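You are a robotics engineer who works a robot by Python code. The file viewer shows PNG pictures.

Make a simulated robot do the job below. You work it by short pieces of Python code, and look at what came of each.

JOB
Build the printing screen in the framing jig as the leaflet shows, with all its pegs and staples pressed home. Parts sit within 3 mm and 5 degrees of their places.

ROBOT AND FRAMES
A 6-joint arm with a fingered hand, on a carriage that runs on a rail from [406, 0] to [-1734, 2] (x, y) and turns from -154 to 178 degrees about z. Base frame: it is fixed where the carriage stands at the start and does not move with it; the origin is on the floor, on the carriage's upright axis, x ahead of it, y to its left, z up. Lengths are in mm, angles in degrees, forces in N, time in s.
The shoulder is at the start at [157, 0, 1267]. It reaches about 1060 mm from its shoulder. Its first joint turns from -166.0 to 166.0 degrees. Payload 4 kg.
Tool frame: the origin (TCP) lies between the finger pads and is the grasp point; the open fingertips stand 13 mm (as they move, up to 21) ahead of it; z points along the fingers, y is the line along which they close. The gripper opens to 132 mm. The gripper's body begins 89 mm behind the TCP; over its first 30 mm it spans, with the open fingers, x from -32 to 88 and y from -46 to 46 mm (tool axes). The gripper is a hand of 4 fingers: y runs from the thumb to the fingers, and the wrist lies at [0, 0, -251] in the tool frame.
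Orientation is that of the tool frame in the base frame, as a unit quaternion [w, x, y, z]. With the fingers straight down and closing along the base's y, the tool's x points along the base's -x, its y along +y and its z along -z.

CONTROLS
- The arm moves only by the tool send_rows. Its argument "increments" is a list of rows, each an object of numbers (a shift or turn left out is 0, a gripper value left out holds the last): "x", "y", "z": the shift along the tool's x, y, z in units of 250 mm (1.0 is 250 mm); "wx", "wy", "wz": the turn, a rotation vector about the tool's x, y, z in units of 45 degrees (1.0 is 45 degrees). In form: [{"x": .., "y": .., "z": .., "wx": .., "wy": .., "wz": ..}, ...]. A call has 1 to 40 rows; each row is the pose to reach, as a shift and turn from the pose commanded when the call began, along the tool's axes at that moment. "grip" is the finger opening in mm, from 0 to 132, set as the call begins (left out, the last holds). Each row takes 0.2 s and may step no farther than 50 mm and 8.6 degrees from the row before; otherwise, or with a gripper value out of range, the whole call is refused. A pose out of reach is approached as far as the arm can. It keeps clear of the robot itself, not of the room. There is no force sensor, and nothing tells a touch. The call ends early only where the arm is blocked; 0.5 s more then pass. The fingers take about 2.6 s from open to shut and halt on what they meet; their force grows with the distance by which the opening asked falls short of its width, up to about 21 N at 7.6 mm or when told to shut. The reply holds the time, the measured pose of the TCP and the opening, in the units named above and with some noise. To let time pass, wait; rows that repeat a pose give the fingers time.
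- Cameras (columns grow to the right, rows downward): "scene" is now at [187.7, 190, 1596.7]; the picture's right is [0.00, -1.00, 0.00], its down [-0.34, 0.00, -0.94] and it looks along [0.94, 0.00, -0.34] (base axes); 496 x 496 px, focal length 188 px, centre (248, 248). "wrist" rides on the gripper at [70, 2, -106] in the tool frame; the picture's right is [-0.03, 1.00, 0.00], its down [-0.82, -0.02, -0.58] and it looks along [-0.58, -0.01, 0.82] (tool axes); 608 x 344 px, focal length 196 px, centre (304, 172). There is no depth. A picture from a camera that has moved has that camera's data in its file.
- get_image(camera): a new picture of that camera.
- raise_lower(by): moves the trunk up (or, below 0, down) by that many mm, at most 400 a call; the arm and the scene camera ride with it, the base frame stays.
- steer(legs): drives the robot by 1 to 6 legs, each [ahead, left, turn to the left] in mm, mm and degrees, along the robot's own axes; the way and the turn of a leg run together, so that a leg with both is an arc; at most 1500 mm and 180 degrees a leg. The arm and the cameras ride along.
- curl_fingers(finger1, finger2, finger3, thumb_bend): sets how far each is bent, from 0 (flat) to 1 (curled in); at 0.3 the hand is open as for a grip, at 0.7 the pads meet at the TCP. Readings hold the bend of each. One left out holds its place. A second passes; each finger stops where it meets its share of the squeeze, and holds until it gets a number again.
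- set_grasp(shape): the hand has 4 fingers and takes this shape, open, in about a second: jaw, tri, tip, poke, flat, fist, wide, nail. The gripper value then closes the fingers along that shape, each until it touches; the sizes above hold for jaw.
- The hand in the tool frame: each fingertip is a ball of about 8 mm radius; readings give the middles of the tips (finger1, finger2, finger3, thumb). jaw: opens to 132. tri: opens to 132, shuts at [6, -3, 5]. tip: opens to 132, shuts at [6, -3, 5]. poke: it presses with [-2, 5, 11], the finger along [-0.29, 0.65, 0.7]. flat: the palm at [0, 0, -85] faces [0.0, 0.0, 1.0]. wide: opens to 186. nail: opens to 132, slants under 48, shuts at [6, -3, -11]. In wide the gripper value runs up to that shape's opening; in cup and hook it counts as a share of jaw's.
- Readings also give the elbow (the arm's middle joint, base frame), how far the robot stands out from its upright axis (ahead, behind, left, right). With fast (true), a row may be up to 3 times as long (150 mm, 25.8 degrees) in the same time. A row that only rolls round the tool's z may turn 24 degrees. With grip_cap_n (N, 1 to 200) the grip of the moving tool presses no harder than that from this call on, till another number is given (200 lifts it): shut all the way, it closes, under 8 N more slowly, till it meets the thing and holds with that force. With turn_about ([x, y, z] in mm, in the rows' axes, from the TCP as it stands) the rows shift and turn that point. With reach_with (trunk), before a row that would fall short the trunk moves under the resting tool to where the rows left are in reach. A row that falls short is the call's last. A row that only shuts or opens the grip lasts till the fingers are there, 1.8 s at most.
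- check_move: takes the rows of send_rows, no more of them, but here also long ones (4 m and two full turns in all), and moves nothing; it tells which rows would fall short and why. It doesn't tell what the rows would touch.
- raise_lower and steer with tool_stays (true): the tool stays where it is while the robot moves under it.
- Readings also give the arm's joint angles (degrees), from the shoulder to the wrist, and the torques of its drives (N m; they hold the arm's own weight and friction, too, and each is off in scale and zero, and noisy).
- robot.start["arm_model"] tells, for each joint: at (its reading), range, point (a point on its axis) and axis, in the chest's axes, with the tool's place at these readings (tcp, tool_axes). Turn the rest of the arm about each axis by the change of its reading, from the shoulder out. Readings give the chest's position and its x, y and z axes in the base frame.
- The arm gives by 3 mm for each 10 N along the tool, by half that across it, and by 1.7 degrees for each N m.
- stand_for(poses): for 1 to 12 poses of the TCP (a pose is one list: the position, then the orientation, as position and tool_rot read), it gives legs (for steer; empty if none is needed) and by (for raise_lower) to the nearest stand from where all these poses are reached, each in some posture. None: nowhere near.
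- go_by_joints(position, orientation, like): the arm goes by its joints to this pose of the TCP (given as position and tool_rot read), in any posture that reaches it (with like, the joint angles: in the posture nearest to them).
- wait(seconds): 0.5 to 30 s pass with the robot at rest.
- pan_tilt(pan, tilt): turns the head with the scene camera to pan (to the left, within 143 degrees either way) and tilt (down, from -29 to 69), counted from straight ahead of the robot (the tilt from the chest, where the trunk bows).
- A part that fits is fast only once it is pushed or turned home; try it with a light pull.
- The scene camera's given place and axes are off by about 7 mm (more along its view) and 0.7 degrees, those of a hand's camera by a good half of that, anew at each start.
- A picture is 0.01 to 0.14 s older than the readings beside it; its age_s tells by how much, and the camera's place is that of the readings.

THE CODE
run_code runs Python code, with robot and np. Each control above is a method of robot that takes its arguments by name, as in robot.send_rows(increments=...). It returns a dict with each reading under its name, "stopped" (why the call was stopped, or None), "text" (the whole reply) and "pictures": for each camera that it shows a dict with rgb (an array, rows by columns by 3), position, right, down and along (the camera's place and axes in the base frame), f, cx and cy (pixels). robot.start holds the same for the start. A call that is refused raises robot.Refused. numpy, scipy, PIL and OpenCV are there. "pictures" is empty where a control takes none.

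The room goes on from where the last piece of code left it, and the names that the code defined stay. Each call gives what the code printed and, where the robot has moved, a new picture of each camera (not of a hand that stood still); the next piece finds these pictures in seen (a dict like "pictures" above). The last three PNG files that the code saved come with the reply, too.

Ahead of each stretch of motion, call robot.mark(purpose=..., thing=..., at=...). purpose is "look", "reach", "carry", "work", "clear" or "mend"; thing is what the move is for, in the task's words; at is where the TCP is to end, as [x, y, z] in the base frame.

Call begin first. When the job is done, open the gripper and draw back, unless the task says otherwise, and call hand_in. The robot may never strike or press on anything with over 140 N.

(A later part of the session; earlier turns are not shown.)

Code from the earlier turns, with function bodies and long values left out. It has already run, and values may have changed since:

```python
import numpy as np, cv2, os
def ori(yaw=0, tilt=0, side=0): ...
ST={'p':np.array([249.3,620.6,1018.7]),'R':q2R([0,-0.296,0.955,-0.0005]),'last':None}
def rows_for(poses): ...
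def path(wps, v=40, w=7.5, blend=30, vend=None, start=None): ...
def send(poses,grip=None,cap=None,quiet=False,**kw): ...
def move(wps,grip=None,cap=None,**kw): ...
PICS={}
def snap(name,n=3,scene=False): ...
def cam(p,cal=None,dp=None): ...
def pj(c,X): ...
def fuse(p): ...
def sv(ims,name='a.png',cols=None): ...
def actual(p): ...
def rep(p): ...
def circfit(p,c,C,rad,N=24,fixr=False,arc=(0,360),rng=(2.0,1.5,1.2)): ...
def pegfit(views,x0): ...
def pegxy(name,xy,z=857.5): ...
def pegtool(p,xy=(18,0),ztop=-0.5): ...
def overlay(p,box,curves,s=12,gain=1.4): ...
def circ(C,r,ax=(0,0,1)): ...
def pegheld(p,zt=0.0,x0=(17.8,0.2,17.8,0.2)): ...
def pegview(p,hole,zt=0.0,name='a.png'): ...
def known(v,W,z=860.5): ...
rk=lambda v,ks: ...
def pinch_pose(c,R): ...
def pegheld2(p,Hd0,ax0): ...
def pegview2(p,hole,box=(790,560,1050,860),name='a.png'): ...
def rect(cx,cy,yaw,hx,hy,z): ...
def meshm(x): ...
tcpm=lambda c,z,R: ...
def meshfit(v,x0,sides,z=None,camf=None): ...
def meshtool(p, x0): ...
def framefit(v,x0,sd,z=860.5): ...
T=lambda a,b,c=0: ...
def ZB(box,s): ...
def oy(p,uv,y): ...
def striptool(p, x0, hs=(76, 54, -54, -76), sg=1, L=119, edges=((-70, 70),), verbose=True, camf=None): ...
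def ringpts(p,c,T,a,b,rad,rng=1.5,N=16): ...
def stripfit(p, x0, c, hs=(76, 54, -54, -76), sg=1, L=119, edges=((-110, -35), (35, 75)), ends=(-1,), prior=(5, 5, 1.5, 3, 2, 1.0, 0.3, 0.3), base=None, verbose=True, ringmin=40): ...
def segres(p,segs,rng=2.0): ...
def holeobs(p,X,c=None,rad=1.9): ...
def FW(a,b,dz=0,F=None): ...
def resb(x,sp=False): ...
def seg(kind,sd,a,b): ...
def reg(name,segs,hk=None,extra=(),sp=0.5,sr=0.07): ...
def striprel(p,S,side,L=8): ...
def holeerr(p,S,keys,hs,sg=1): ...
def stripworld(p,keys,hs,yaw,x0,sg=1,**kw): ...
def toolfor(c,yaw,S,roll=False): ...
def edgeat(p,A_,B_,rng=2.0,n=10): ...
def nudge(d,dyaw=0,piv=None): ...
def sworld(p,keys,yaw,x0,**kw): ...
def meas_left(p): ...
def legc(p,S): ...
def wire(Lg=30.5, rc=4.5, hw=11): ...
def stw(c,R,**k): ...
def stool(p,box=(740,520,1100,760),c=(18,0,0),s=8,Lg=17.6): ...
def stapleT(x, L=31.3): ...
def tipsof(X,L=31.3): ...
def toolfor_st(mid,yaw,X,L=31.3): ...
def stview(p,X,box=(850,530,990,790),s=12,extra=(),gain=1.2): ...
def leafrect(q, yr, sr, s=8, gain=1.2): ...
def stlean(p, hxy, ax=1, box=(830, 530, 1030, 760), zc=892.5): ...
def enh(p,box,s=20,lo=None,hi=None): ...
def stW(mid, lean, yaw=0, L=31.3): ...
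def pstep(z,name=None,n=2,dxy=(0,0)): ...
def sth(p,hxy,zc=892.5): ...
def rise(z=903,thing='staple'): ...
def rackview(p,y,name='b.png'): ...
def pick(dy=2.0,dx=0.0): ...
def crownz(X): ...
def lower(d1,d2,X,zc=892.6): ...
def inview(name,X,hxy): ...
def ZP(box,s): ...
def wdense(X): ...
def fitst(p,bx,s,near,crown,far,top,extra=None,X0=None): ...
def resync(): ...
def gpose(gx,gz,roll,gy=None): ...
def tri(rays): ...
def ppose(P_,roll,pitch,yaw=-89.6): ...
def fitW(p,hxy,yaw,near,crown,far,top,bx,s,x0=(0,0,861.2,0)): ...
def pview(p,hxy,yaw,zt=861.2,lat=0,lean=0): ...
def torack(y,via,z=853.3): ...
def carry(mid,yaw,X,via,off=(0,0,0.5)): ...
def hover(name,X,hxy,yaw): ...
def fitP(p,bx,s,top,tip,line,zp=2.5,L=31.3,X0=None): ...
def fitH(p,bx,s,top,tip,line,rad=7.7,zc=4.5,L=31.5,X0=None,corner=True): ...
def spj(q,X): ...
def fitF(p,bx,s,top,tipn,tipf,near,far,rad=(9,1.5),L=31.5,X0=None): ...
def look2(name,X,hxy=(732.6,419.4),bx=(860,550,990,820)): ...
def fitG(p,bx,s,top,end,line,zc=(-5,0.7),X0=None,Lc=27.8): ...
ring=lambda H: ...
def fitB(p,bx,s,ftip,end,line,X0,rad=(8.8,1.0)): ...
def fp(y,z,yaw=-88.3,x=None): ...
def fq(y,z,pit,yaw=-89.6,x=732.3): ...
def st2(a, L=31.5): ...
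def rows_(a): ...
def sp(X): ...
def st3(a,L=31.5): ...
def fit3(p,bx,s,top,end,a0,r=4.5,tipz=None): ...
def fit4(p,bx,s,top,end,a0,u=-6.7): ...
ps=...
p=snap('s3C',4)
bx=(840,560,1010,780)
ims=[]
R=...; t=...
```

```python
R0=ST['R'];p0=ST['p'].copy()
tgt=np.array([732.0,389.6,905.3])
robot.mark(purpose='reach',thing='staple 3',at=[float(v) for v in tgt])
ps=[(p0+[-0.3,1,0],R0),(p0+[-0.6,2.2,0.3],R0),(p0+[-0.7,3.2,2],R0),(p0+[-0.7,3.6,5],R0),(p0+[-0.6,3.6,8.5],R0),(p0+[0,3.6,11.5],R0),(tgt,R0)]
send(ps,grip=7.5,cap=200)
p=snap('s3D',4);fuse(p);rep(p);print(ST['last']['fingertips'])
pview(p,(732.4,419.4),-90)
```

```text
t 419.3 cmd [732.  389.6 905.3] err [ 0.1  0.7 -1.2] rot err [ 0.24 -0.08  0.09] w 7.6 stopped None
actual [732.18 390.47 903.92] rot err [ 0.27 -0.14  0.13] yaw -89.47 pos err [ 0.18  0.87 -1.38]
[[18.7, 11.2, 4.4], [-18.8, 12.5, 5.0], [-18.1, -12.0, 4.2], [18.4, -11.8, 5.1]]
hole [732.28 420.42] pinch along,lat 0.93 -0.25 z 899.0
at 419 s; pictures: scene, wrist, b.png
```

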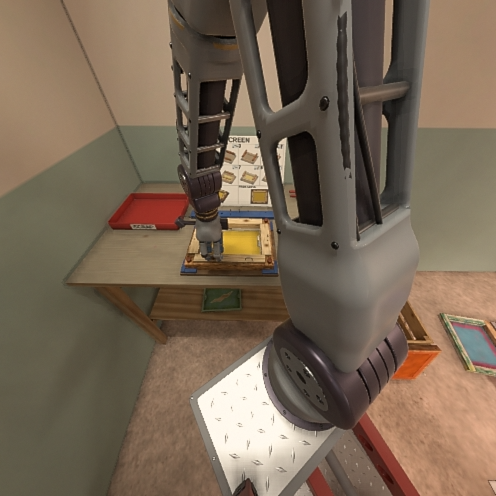

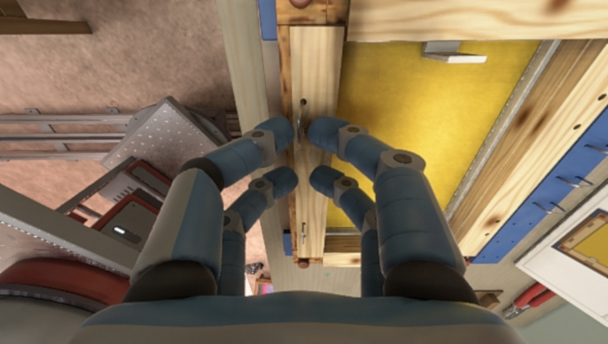

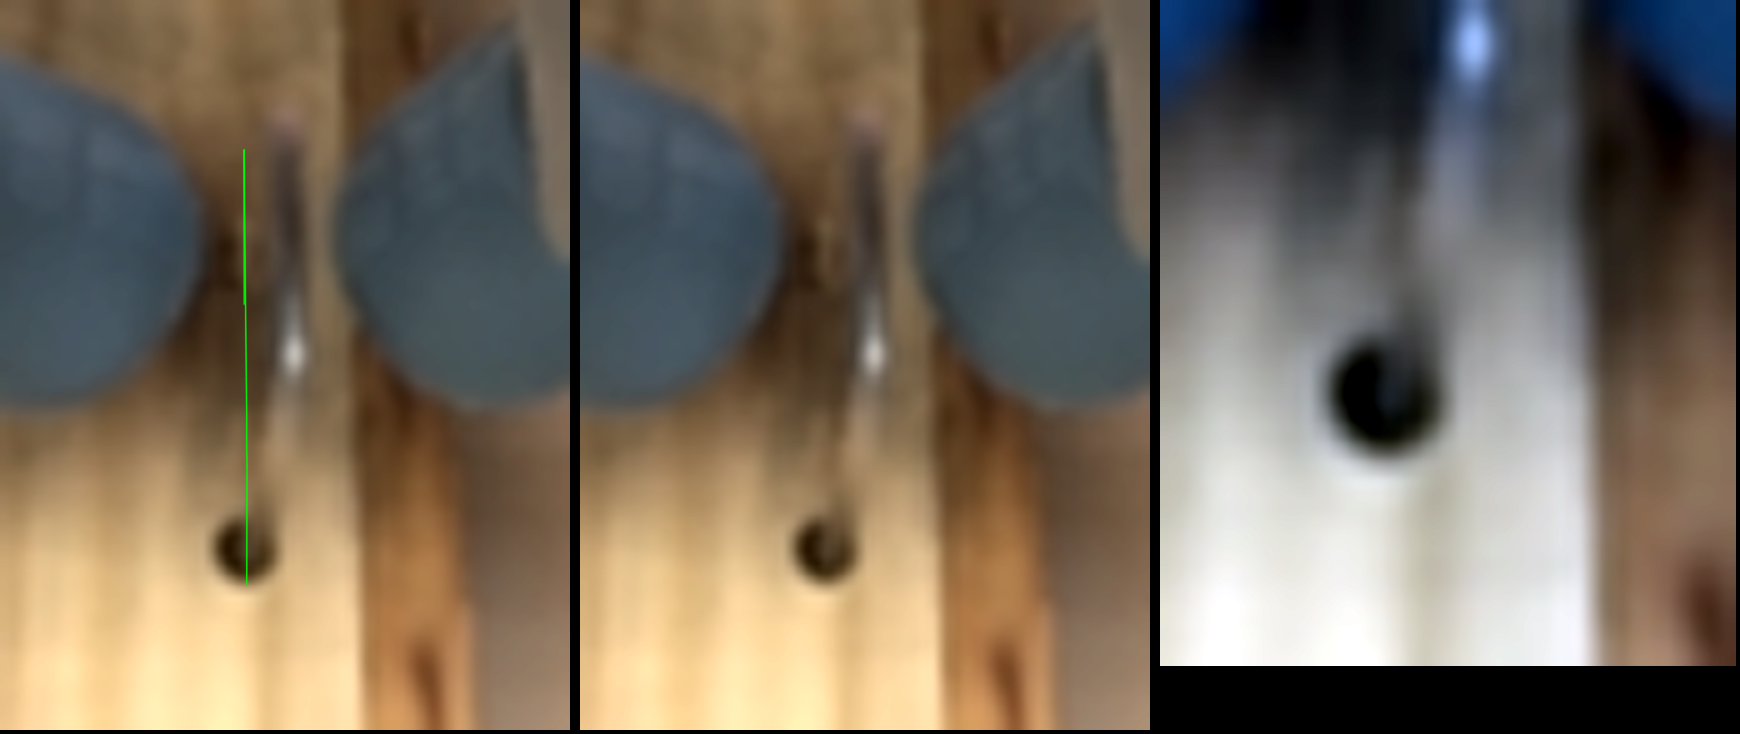

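```python
robot.mark(purpose='work',thing='staple 3',at=[733,390,892.5])
t=ST['p']+[0.6,0.3,1.0]
send([(t,R0)]*4,grip=0,cap=200)
p=pstep(901.5,'s3E',n=3);rep(p)
pview(p,(732.4,419.4),-90)
```

```text
t 420.6 cmd [732.6 389.9 906.3] err [ 0.2 -0.   0.5] rot err [ 0.32 -0.16  0.09] w 0.0 stopped None
cmd [732.6 389.9 901.5] pos [734.1, 391.0, 906.7] over 5.2 tq -15.76 -3.33 tips [18.1, 5.5, 3.7] [19.2, -2.0, 3.6]
actual [734.17 391.12 906.02] rot err [ 0.72 -0.24  0.27] yaw -89.33 pos err [1.57 1.22 4.52]
hole [732.83 420.19] pinch along,lat 0.01 1.15 z 901.2
at 422 s; pictures: scene, wrist, b.png
```

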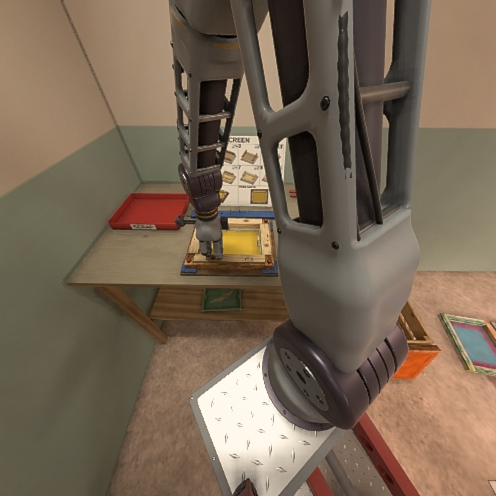

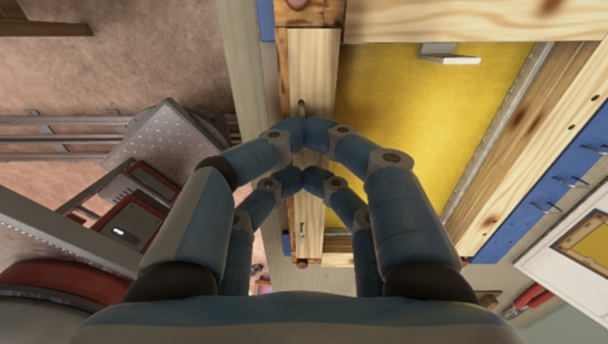

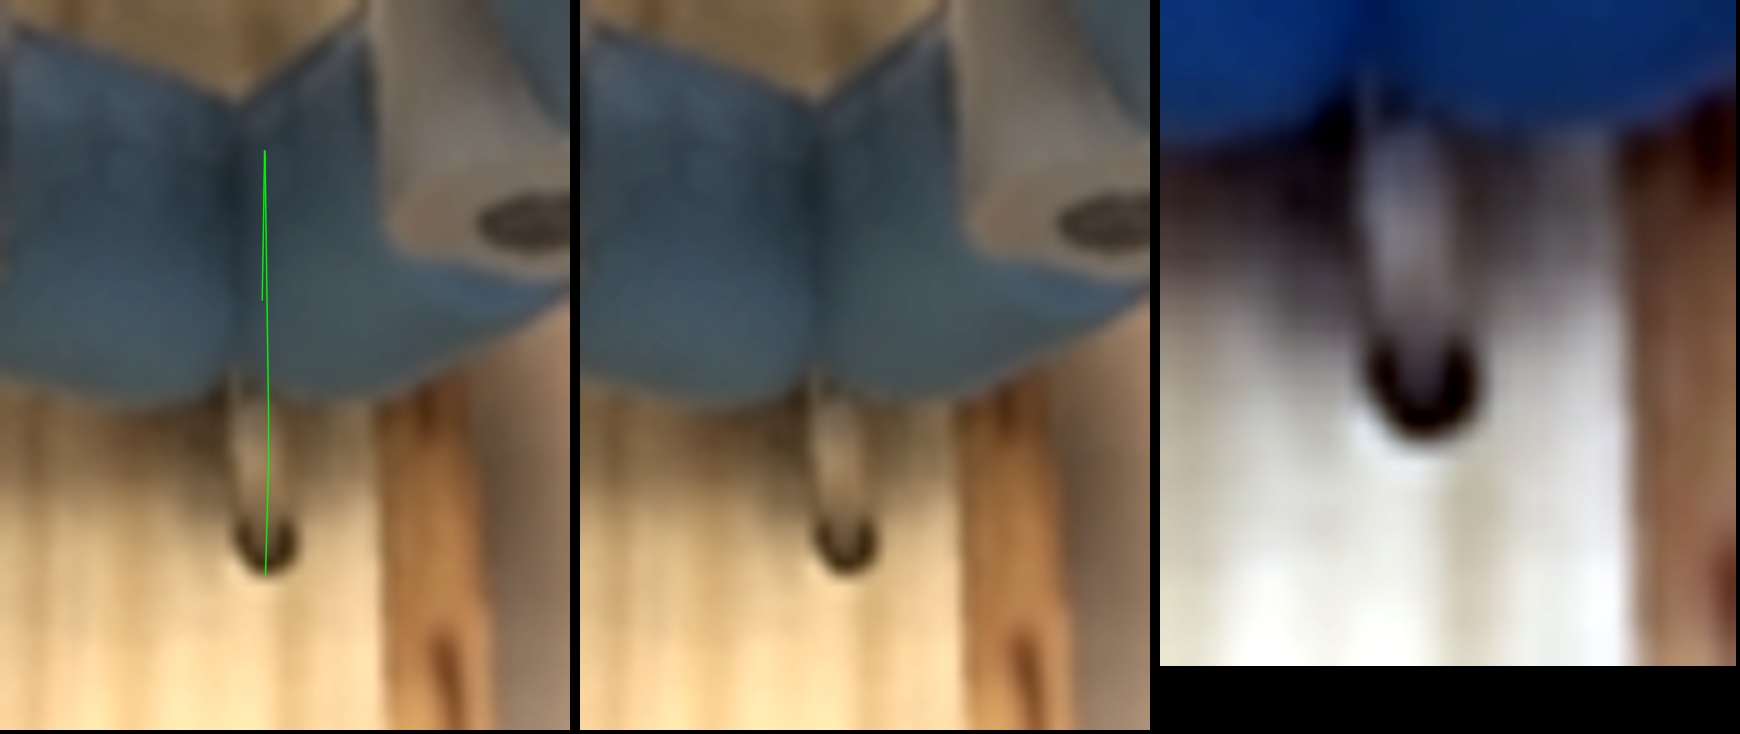

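```python
ims=[]
def holeview(q,hxy,s=40,r=7,off=(0,0)):
    c=cam(q);h=circfit(q,c,(hxy[0],hxy[1],870.3),2.3,fixr=True)[0];uv=pj(c,np.r_[h[:2],870.3]);u0,v0=int(uv[0])-r,int(uv[1])-r
    im=cv2.resize(q['rgb'][v0:v0+2*r+1,u0:u0+2*r+1],None,fx=s,fy=s,interpolation=cv2.INTER_CUBIC).astype(float);im=(np.clip(im/im.max(),0,1)**0.7*255).astype(np.uint8)
    an=np.linspace(0,6.29,40)
    for zz,rr,o,col in [(870.3,2.3,(0,0),(0,255,0)),(861.2,2.3,(0,0),(0,160,255)),(861.2,1.8,off,(255,0,0))]:
        P_=np.stack([h[0]+o[0]+rr*np.cos(an),h[1]+o[1]+rr*np.sin(an),0*an+zz],1);cv2.polylines(im,[((pj(c,P_)-[u0,v0])*s).astype(np.int32)],False,col,1)
    print(c[0].round(1),h[:2]);return im
for k in ['s3u','s3w','s3x','s3y','s3s','s3d']:
    q=PICS[k]
    if 'dp' not in q: fuse(q)
    ims.append(holeview(q,(732.5,397.8) if k!='s3d' else (732.4,419.4),s=36))
sv(ims,'b.png',3)
```

```text
[ 733.4  438.3 1010.3] [733.06 397.88]
[ 733.4  438.3 1010.4] [733.06 397.83]
[ 733.8  441.2 1020.9] [732.87 398.08]
[ 734.8  445.1 1023.7] [733.04 398.4 ]
[ 732.8  399.9 1014.6] [732.96 397.7 ]
[ 724.9  459.3 1017.7] [733.4  419.23]
at 422 s; pictures: b.png
```

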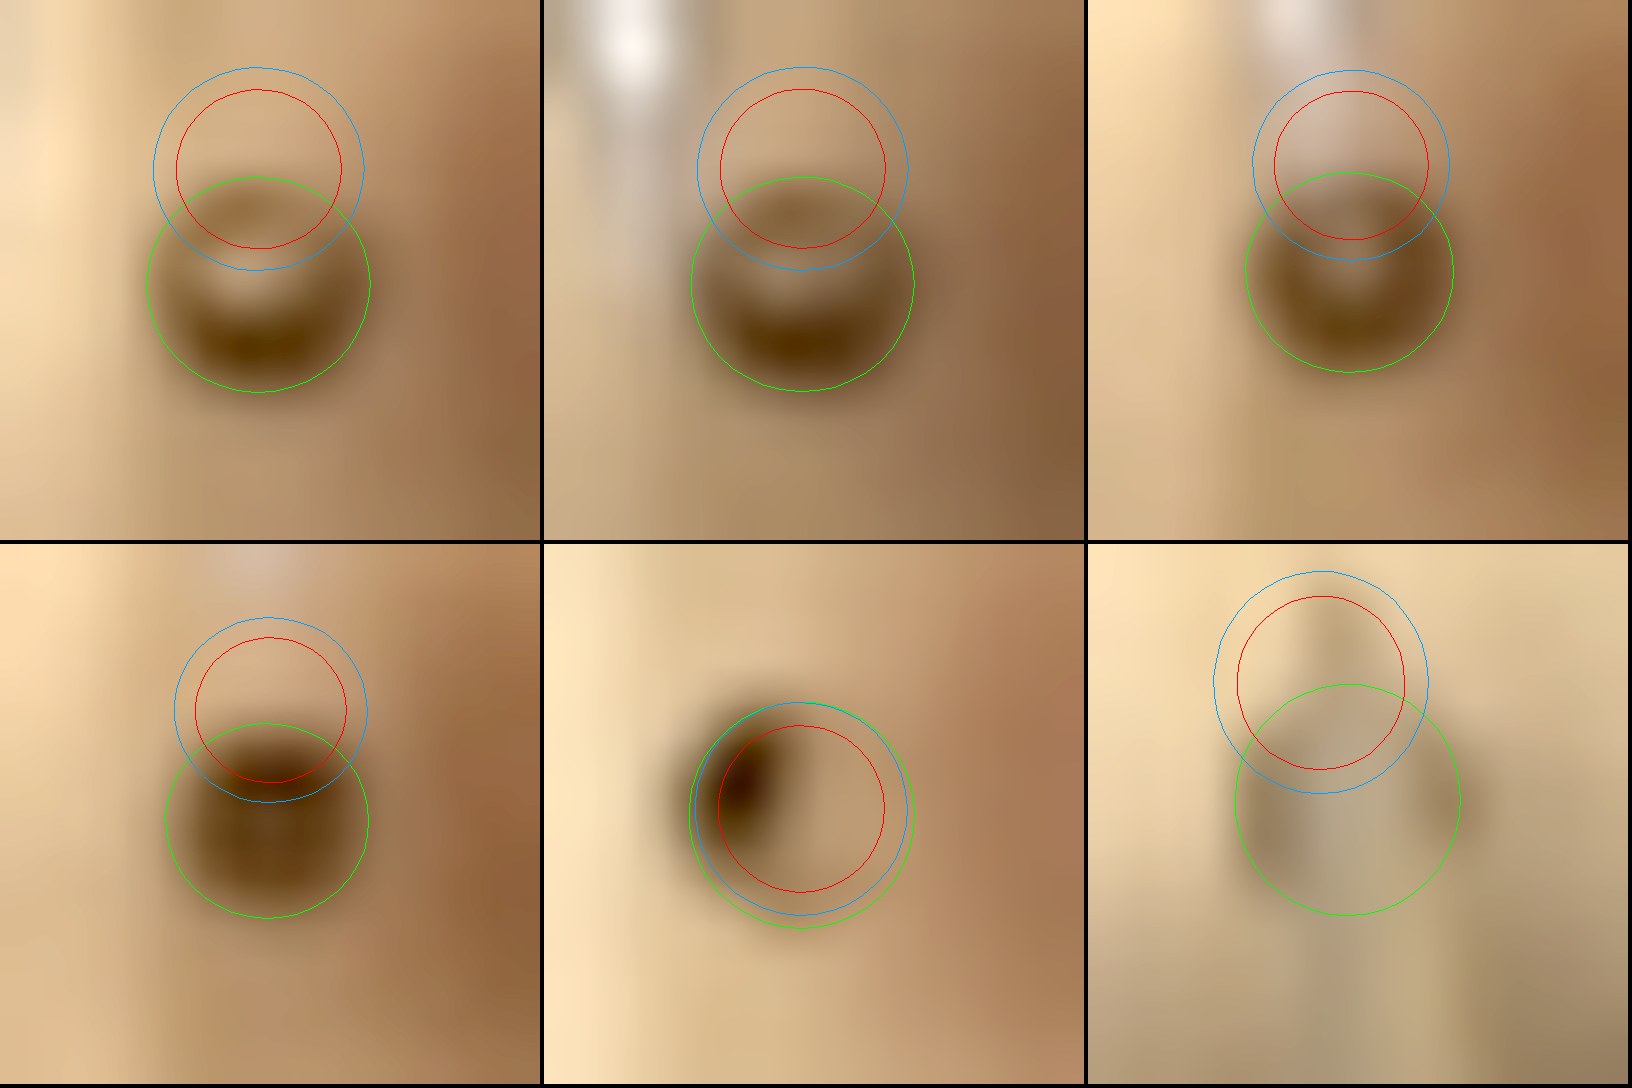

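```python
from scipy.ndimage import map_coordinates
def profx(q,y,z,x0,x1,dy=4):
    xs=np.arange(x0,x1,0.1);g=q['rgb'].astype(float);out=0
    for yy in np.linspace(y-dy,y+dy,7):
        uv=pj(cam(q),np.c_[xs,0*xs+yy,0*xs+z]);out=out+np.stack([map_coordinates(g[...,c],[uv[:,1]-.5,uv[:,0]-.5],order=3) for c in range(3)],1)
    return xs,out/7
def edge(q,y,z,x0,x1,dy=4):
    xs,pr=profx(q,y,z,x0,x1,dy);d=np.linalg.norm(np.gradient(pr,axis=0),axis=1);w=np.clip(d-0.5*d.max(),0,None);k=d.argmax();m=abs(xs-xs[k])<1.2
    return round((xs*w*m).sum()/(w*m).sum(),2)
def ortho(q,x0,x1,y0,y1,z,s=8):
    X,Y=np.meshgrid(np.arange(x0,x1,1/s),np.arange(y1,y0,-1/s));uv=pj(cam(q),np.stack([X,Y,0*X+z],-1)).astype(np.float32)-.5
    return cv2.remap(q['rgb'],uv[...,0],uv[...,1],cv2.INTER_CUBIC)
for k in ['s3s','s3u','s3y','s3B']:
    q=PICS[k];print(k,cam(q)[0].round(1))
    for y in (300,330,360,380,445):
        try:print('  y',y,'strip outer',edge(q,y,870.3,721.5,727.5),'bar outer',edge(q,y,861.2,712,720),'strip inner',edge(q,y,870.3,752,761))
        except Exception as e:print(e)
    print('  peg',circfit(q,cam(q),(732,479.3,873),6.5))
sv([ortho(PICS[k],705,790,265,500,z_,4) for k,z_ in [('s3s',870.3),('s3s',861.2),('s3B',870.3),('s3B',861.2)]],'b.png',4)
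```

```text
s3s [ 732.8  399.9 1014.6]
  y 300 strip outer 723.31 bar outer 713.06 strip inner 752.17
  y 330 strip outer 724.3 bar outer 712.51 strip inner 756.65
  y 360 strip outer 724.38 bar outer 716.32 strip inner 756.58
  y 380 strip outer 724.4 bar outer 716.4 strip inner 756.76
  y 445 strip outer 725.31 bar outer 712.46 strip inner 757.09
  peg (array([730.9 , 479.52,   7.16]), 22, 0.16)
s3u [ 733.4  438.3 1010.3]
  y 300 strip outer 724.75 bar outer 716.67 strip inner 756.91
  y 330 strip outer 725.07 bar outer 717.12 strip inner 757.33
  y 360 strip outer 724.85 bar outer 717.08 strip inner 757.19
  y 380 strip outer 725.04 bar outer 716.51 strip inner 757.29
  y 445 strip outer 725.17 bar outer 716.82 strip inner 757.55
  peg (array([731.56, 480.11,   7.05]), 20, 0.13)
s3y [ 734.8  445.1 1023.7]
  y 300 strip outer 724.88 bar outer 716.83 strip inner 756.82
  y 330 strip outer 724.91 bar outer 716.95 strip inner 756.94
  y 360 strip outer 724.91 bar outer 717.13 strip inner 756.93
  y 380 strip outer 724.9 bar outer 718.84 strip inner 757.06
  y 445 strip outer 725.43 bar outer 716.9 strip inner 757.22
  peg (array([731.44, 479.88,   6.49]), 17, 0.07)
s3B [ 734.5  410.8 1017.9]
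  y 300 strip outer 723.99 bar outer 716.04 strip inner 756.14
  y 330 strip outer 724.27 bar outer 716.21 strip inner 756.42
  y 360 strip outer 724.26 bar outer 716.47 strip inner 756.55
  y 380 strip outer 724.36 bar outer 716.15 strip inner 756.68
  y 445 strip outer 724.93 bar outer 718.32 strip inner 757.2
  peg (array([731.15, 479.75,   7.05]), 21, 0.13)
at 422 s; pictures: b.png
```

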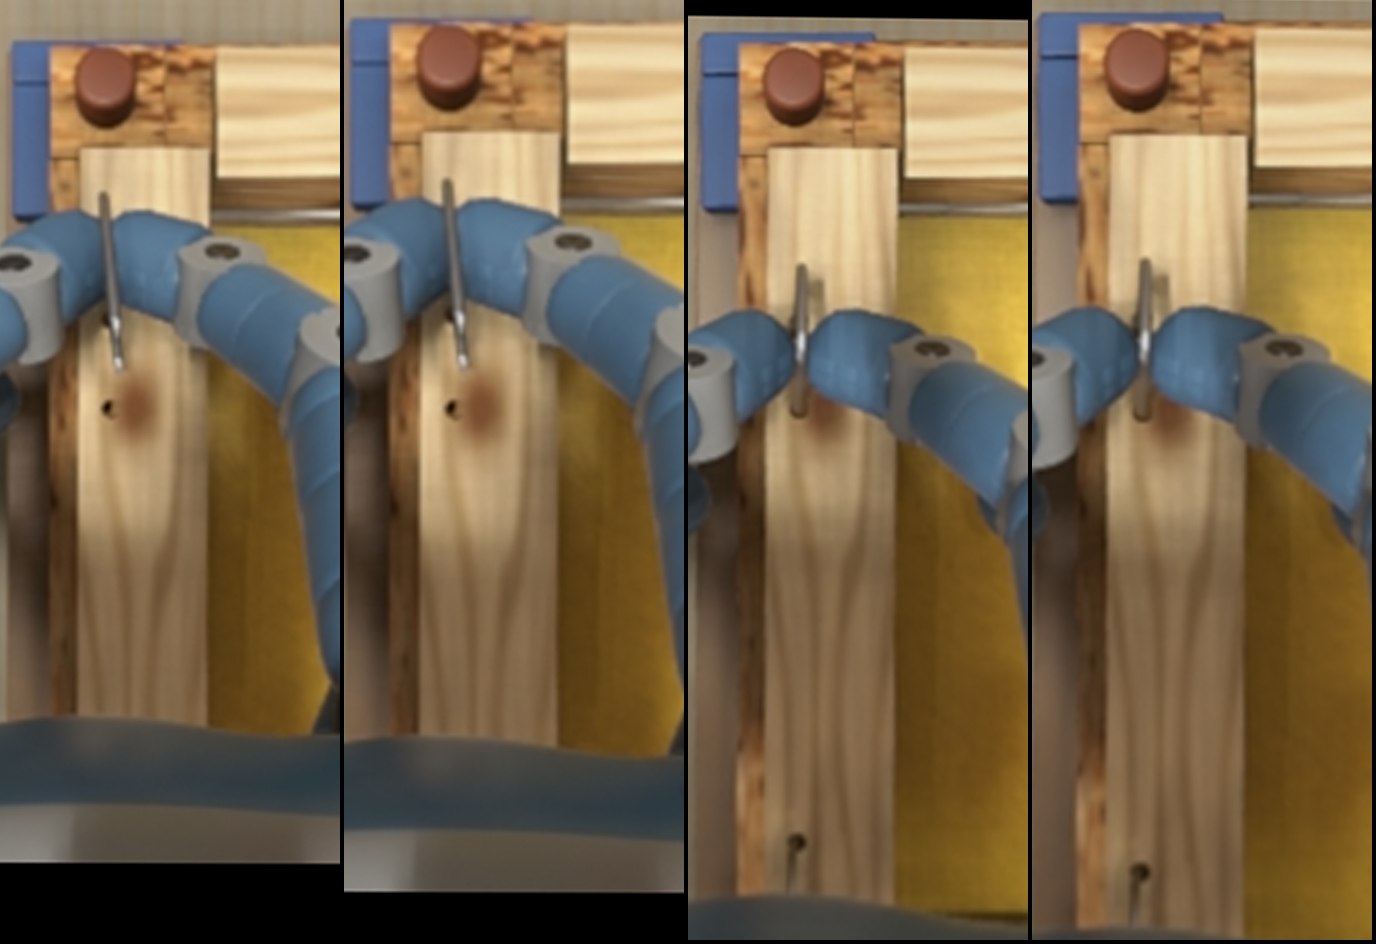

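```python
robot.mark(purpose='mend',thing='staple 3',at=[742,391,897.5])
ps=[(np.array(v,float),R0) for v in [(733,390,905),(733.5,390,907),(734.5,390,907),(735.5,390,906),(736.3,390,903),(736.8,390,900),(737.5,390.3,898),(739,390.8,897.3),(740.3,391.3,897.3)]]
send(ps,grip=7.5)
p=snap('s3F',4);fuse(p);rep(p);print(ST['last']['fingertips'])
pview(p,(732.4,419.4),-90,lat=-1.0,lean=10)
```

```text
t 423.9 cmd [740.3 391.3 897.3] err [0.6 0.  0.5] rot err [-0.08 -0.08  0.17] w 8.4 stopped None
actual [740.28 392.02 897.23] rot err [-0.02 -0.15  0.2 ] yaw -89.4 pos err [-0.02  0.72 -0.07]
[[17.6, 12.0, 4.8], [-18.2, 12.2, 4.9], [-17.8, -12.2, 4.4], [19.3, -11.1, 5.6]]
hole [732.41 419.94] pinch along,lat -1.08 7.7 z 892.2
at 424 s; pictures: scene, wrist, b.png
```

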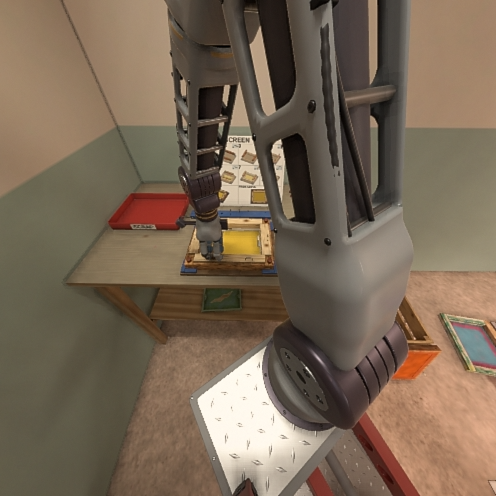

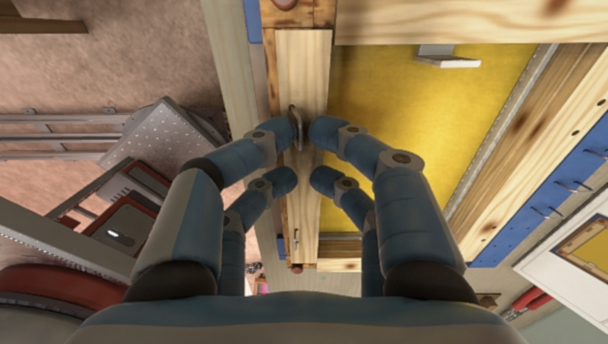

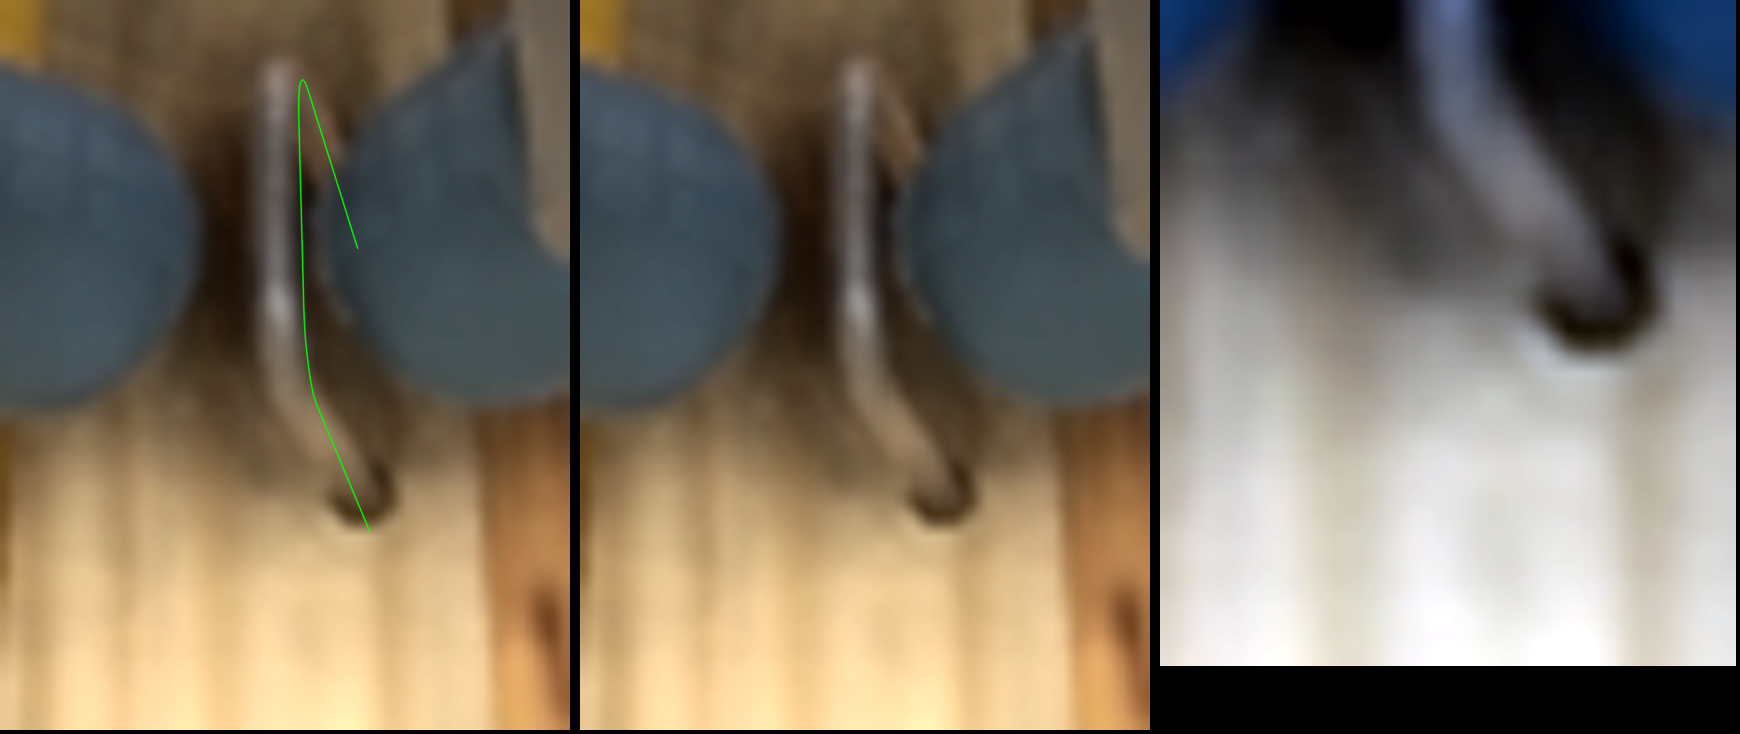

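```python
robot.mark(purpose='work',thing='staple 3',at=[732.5,390,899])
ps=[(np.array(v,float),R0) for v in [(739.6,391,899.5),(738.8,390.6,903),(737.8,390.3,906),(737.4,390.2,906.8)]]
send(ps)
send([(np.array((737.3,390.2,z_)),R0) for z_ in (906.6,906.2,905.8,905.4)],grip=0,cap=200)
send([(np.array(v,float),R0) for v in [(736,390.2,905.2),(734.5,390.2,904.8),(733,390.2,904),(732.2,390.2,903),(732,390.2,901.5)]])
p=snap('s3G',4);fuse(p);rep(p);print(ST['last']['fingertips'])
pview(p,(732.4,419.4),-90,lat=-1.3,lean=4)
```

```text
t 425.0 cmd [737.4 390.2 906.8] err [-1.1  0.9  0.7] rot err [-0.08 -0.08  0.17] w 8.4 stopped None
t 426.5 cmd [737.3 390.2 905.4] err [-0.4  1.4  0.4] rot err [0.   0.   0.17] w 0.2 stopped None
t 428.0 cmd [732.  390.2 901.5] err [-0.1  0.9  2. ] rot err [0.16 0.   0.17] w 0.2 stopped None
actual [732.12 390.97 904.03] rot err [ 0.1  -0.09  0.22] yaw -89.38 pos err [0.12 0.77 2.53]
[[17.8, 3.1, 4.7], [-18.2, 4.4, 4.4], [-17.8, -4.8, 4.5], [18.8, -4.9, 3.9]]
hole [731.58 419.39] pinch along,lat -0.59 0.36 z 899.1
at 428 s; pictures: scene, wrist, b.png
```

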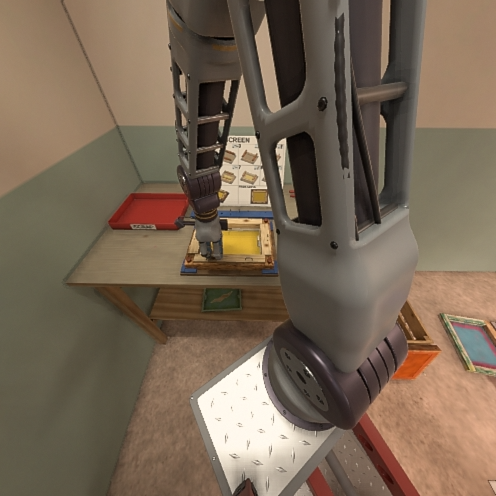

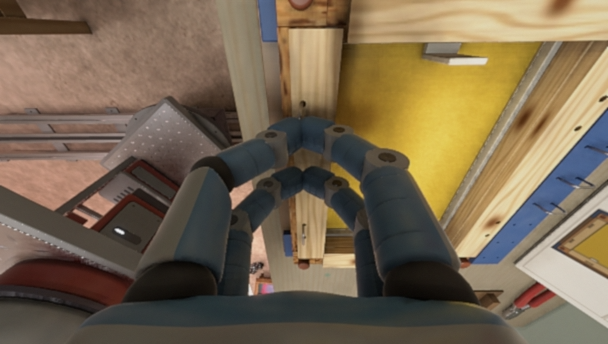

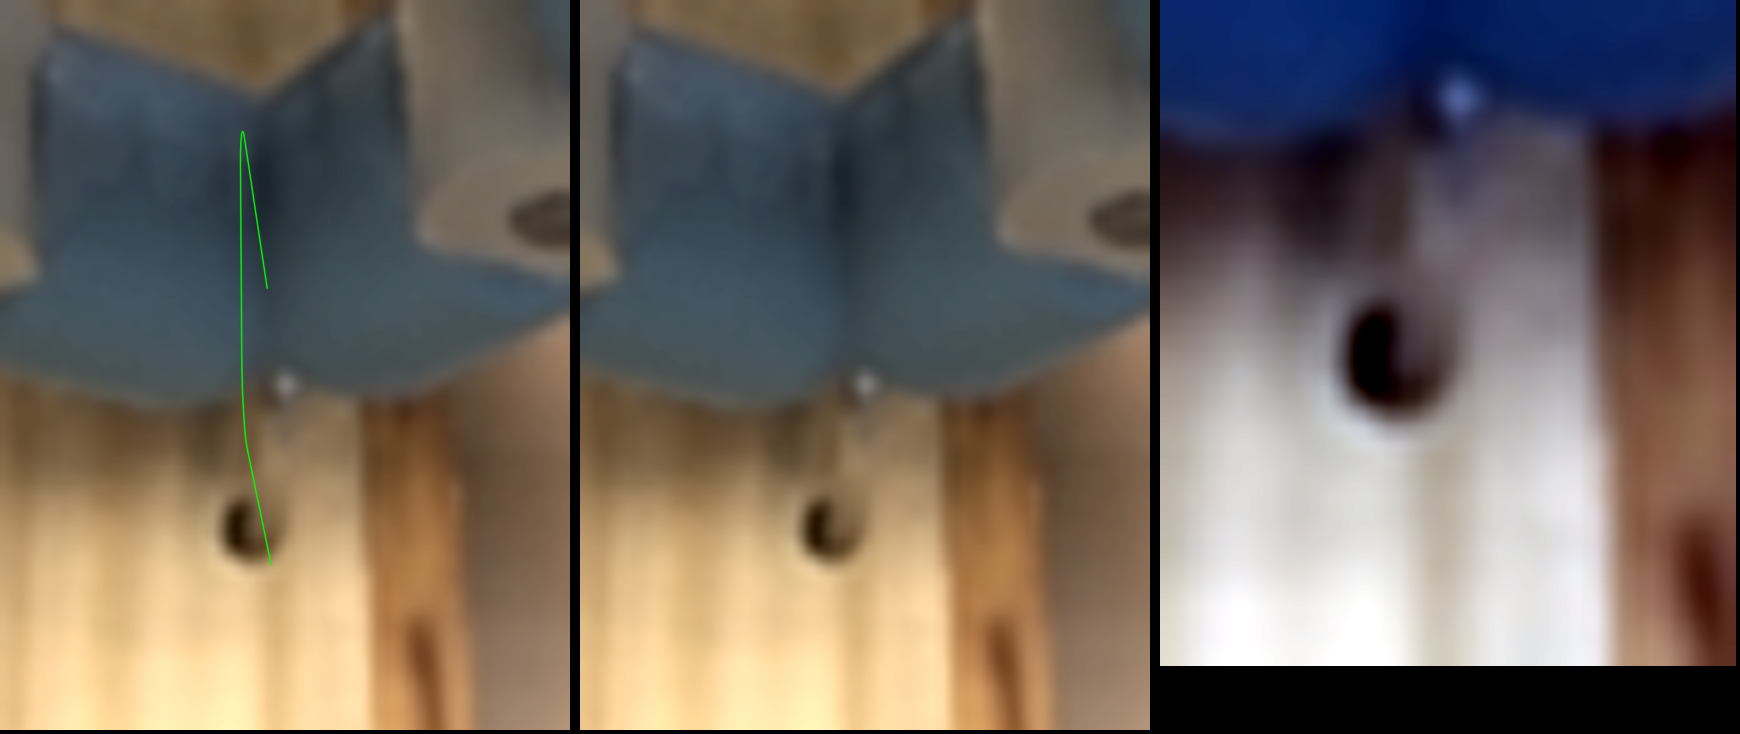

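```python
robot.mark(purpose='work',thing='staple 3',at=[733,390.5,892.5])
p=pstep(895,'s3H',n=4,dxy=(0.8,-0.2));rep(p)
pview(p,(731.8,419.4),-90,zt=857,lat=-0.6,lean=0)
```

```text
cmd [732.8 390.  895. ] pos [733.3, 391.5, 900.2] over 5.2 tq -15.95 -3.44 tips [17.8, 3.1, 4.7] [19.1, -2.7, 3.2]
actual [733.63 390.87 900.22] rot err [ 0.44 -0.12  0.16] yaw -89.44 pos err [0.83 0.87 5.22]
hole [731.68 419.14] pinch along,lat -0.77 1.78 z 895.4
at 429 s; pictures: scene, wrist, b.png
```

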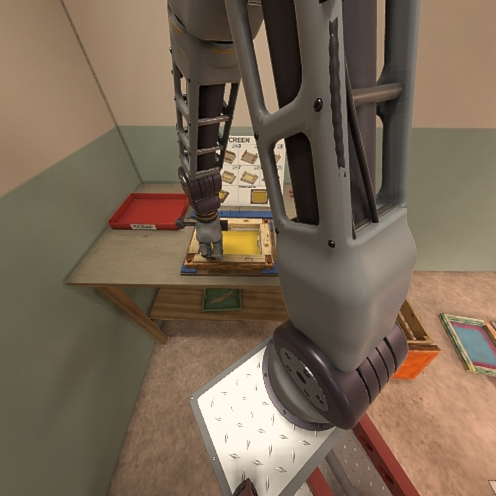

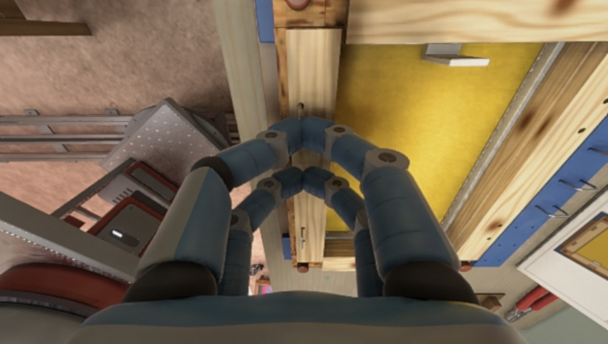

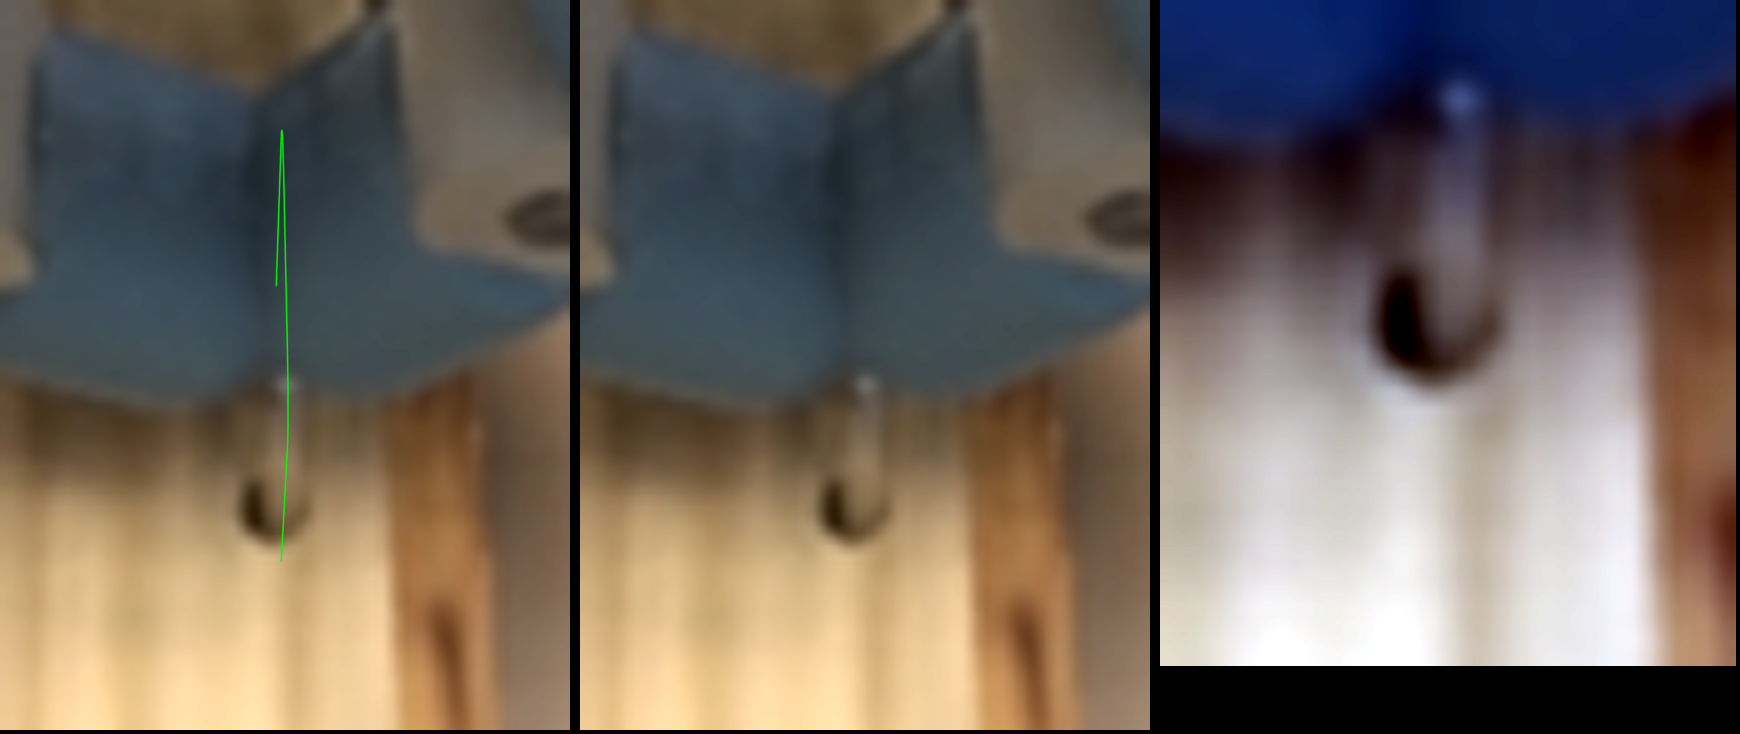

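```python
p=pstep(884,'s3I',n=5,dxy=(-1.0,-0.3));rep(p)
pview(p,(731.8,419.4),-90,zt=852,lat=-0.6,lean=0)
```

```text
cmd [731.8 389.7 884. ] pos [732.8, 390.6, 892.6] over 8.6 tq -8.64 1.7 tips [17.8, 3.1, 4.7] [19.1, -2.7, 3.2]
actual [733.39 390.71 893.53] rot err [ 0.79 -0.33  0.23] yaw -89.36 pos err [1.59 1.01 9.53]
hole [731.8 419.2] pinch along,lat -0.58 1.42 z 888.8
at 430 s; pictures: scene, wrist, b.png
```

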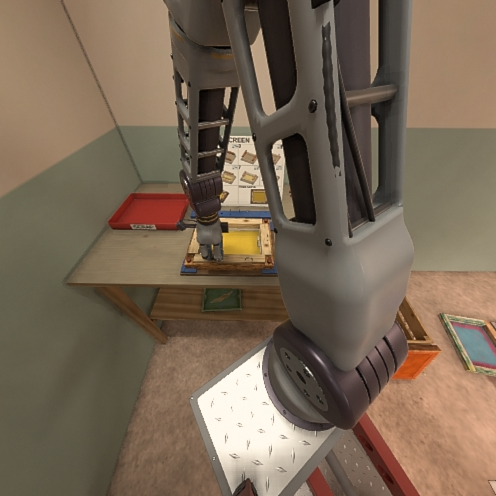

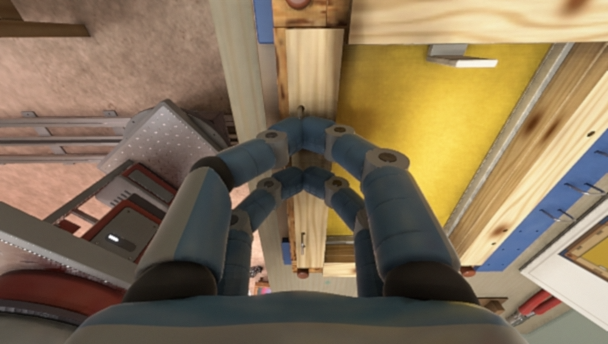

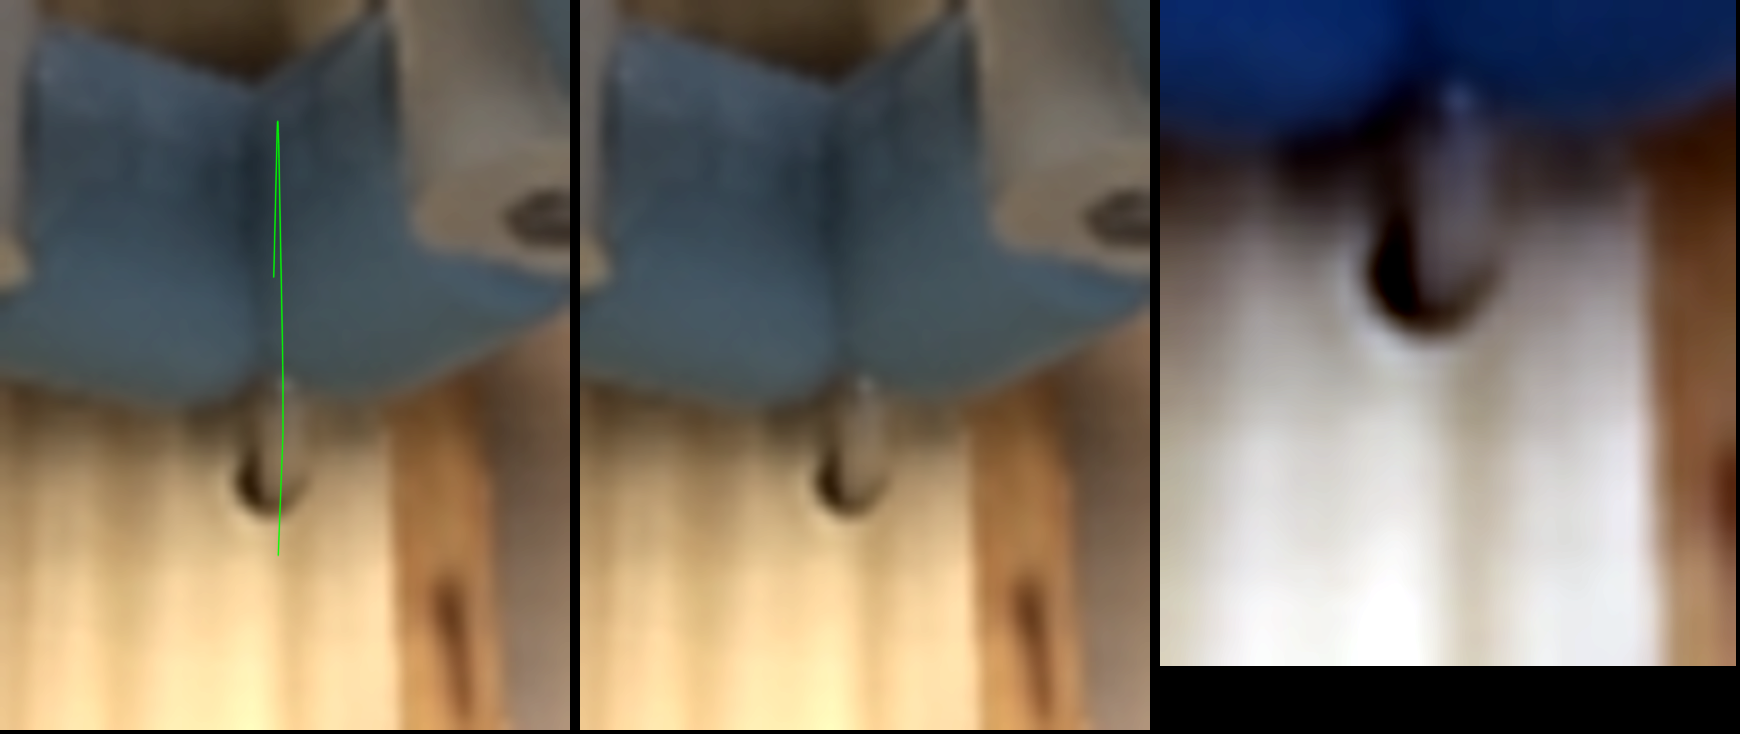

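```python
p0=p;p=pstep(881.5,'s3J',n=2,dxy=(-0.4,0));rep(p)
bx=(860,620,970,760)
sv([enh(PICS['s2n'],bx,14),enh(p0,bx,14),enh(p,bx,14)],'b.png',3)
print(circfit(p,cam(p),(731.8,419.3,870.3),2.3,fixr=True))
```

```text
cmd [731.4 389.7 881.5] pos [733.0, 390.6, 893.5] over 12.0 tq -4.73 2.88 tips [17.8, 3.1, 4.7] [19.1, -2.7, 3.2]
actual [733.53 391.08 893.48] rot err [ 1.12 -0.39  0.22] yaw -89.38 pos err [ 2.13  1.38 11.98]
(array([732.07, 419.42,   2.3 ]), 20, 0.06)
at 431 s; pictures: scene, wrist, b.png
```

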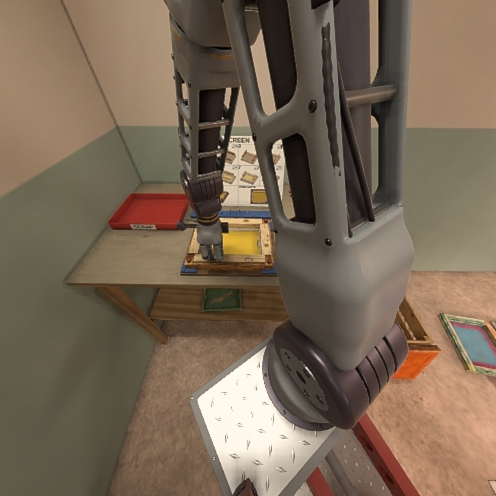

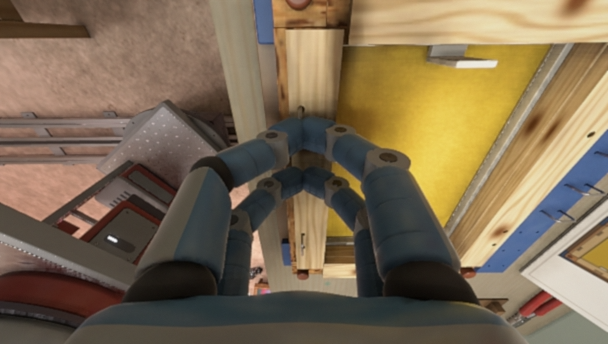

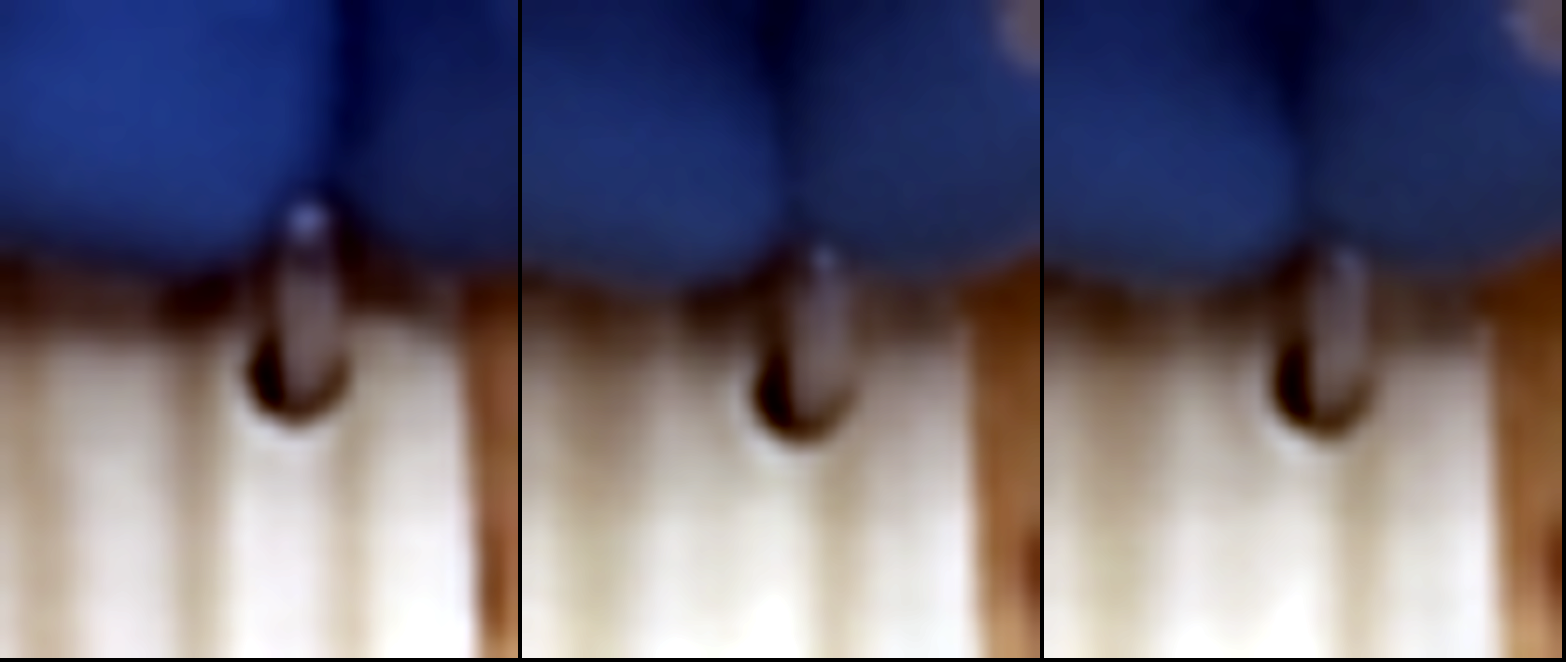

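```python
wps=[((732,390,905),ori(-89.6),14),((745,385,935),ori(-85),30),((1013,282,915),ori(0),40)]
tx=robot.check_move(increments=rows_for(path(wps)))['text'];print(tx[:60]);assert tx.startswith('every')
robot.mark(purpose='reach',thing='staple 4',at=[1049.7,285,852])
move(wps)
p=snap('s4',6);fuse(p);rep(p);print(cam(p)[0])
sv([holeview(p,(942.5,y_),s=36,r=6) for y_ in (268.6,290.6)],'b.png',2)
```

```text
every row is in reach
fingertips at the last pose, as now be
t 434.7 cmd [1013.  282.  915.] err [-0.3 -0.7  1.3] rot err [ 0.    0.   -0.11] w 0.2 stopped None
actual [1012.69  281.5   915.69] rot err [ 0.07  0.01 -0.09] yaw -0.09 pos err [-0.31 -0.5   0.69]
[ 942.41370463  282.94524542 1024.27479752]
[ 942.4  282.9 1024.3] [942.16 268.43]
[ 942.4  282.9 1024.3] [942.25 290.56]
at 435 s; pictures: scene, wrist, b.png
```

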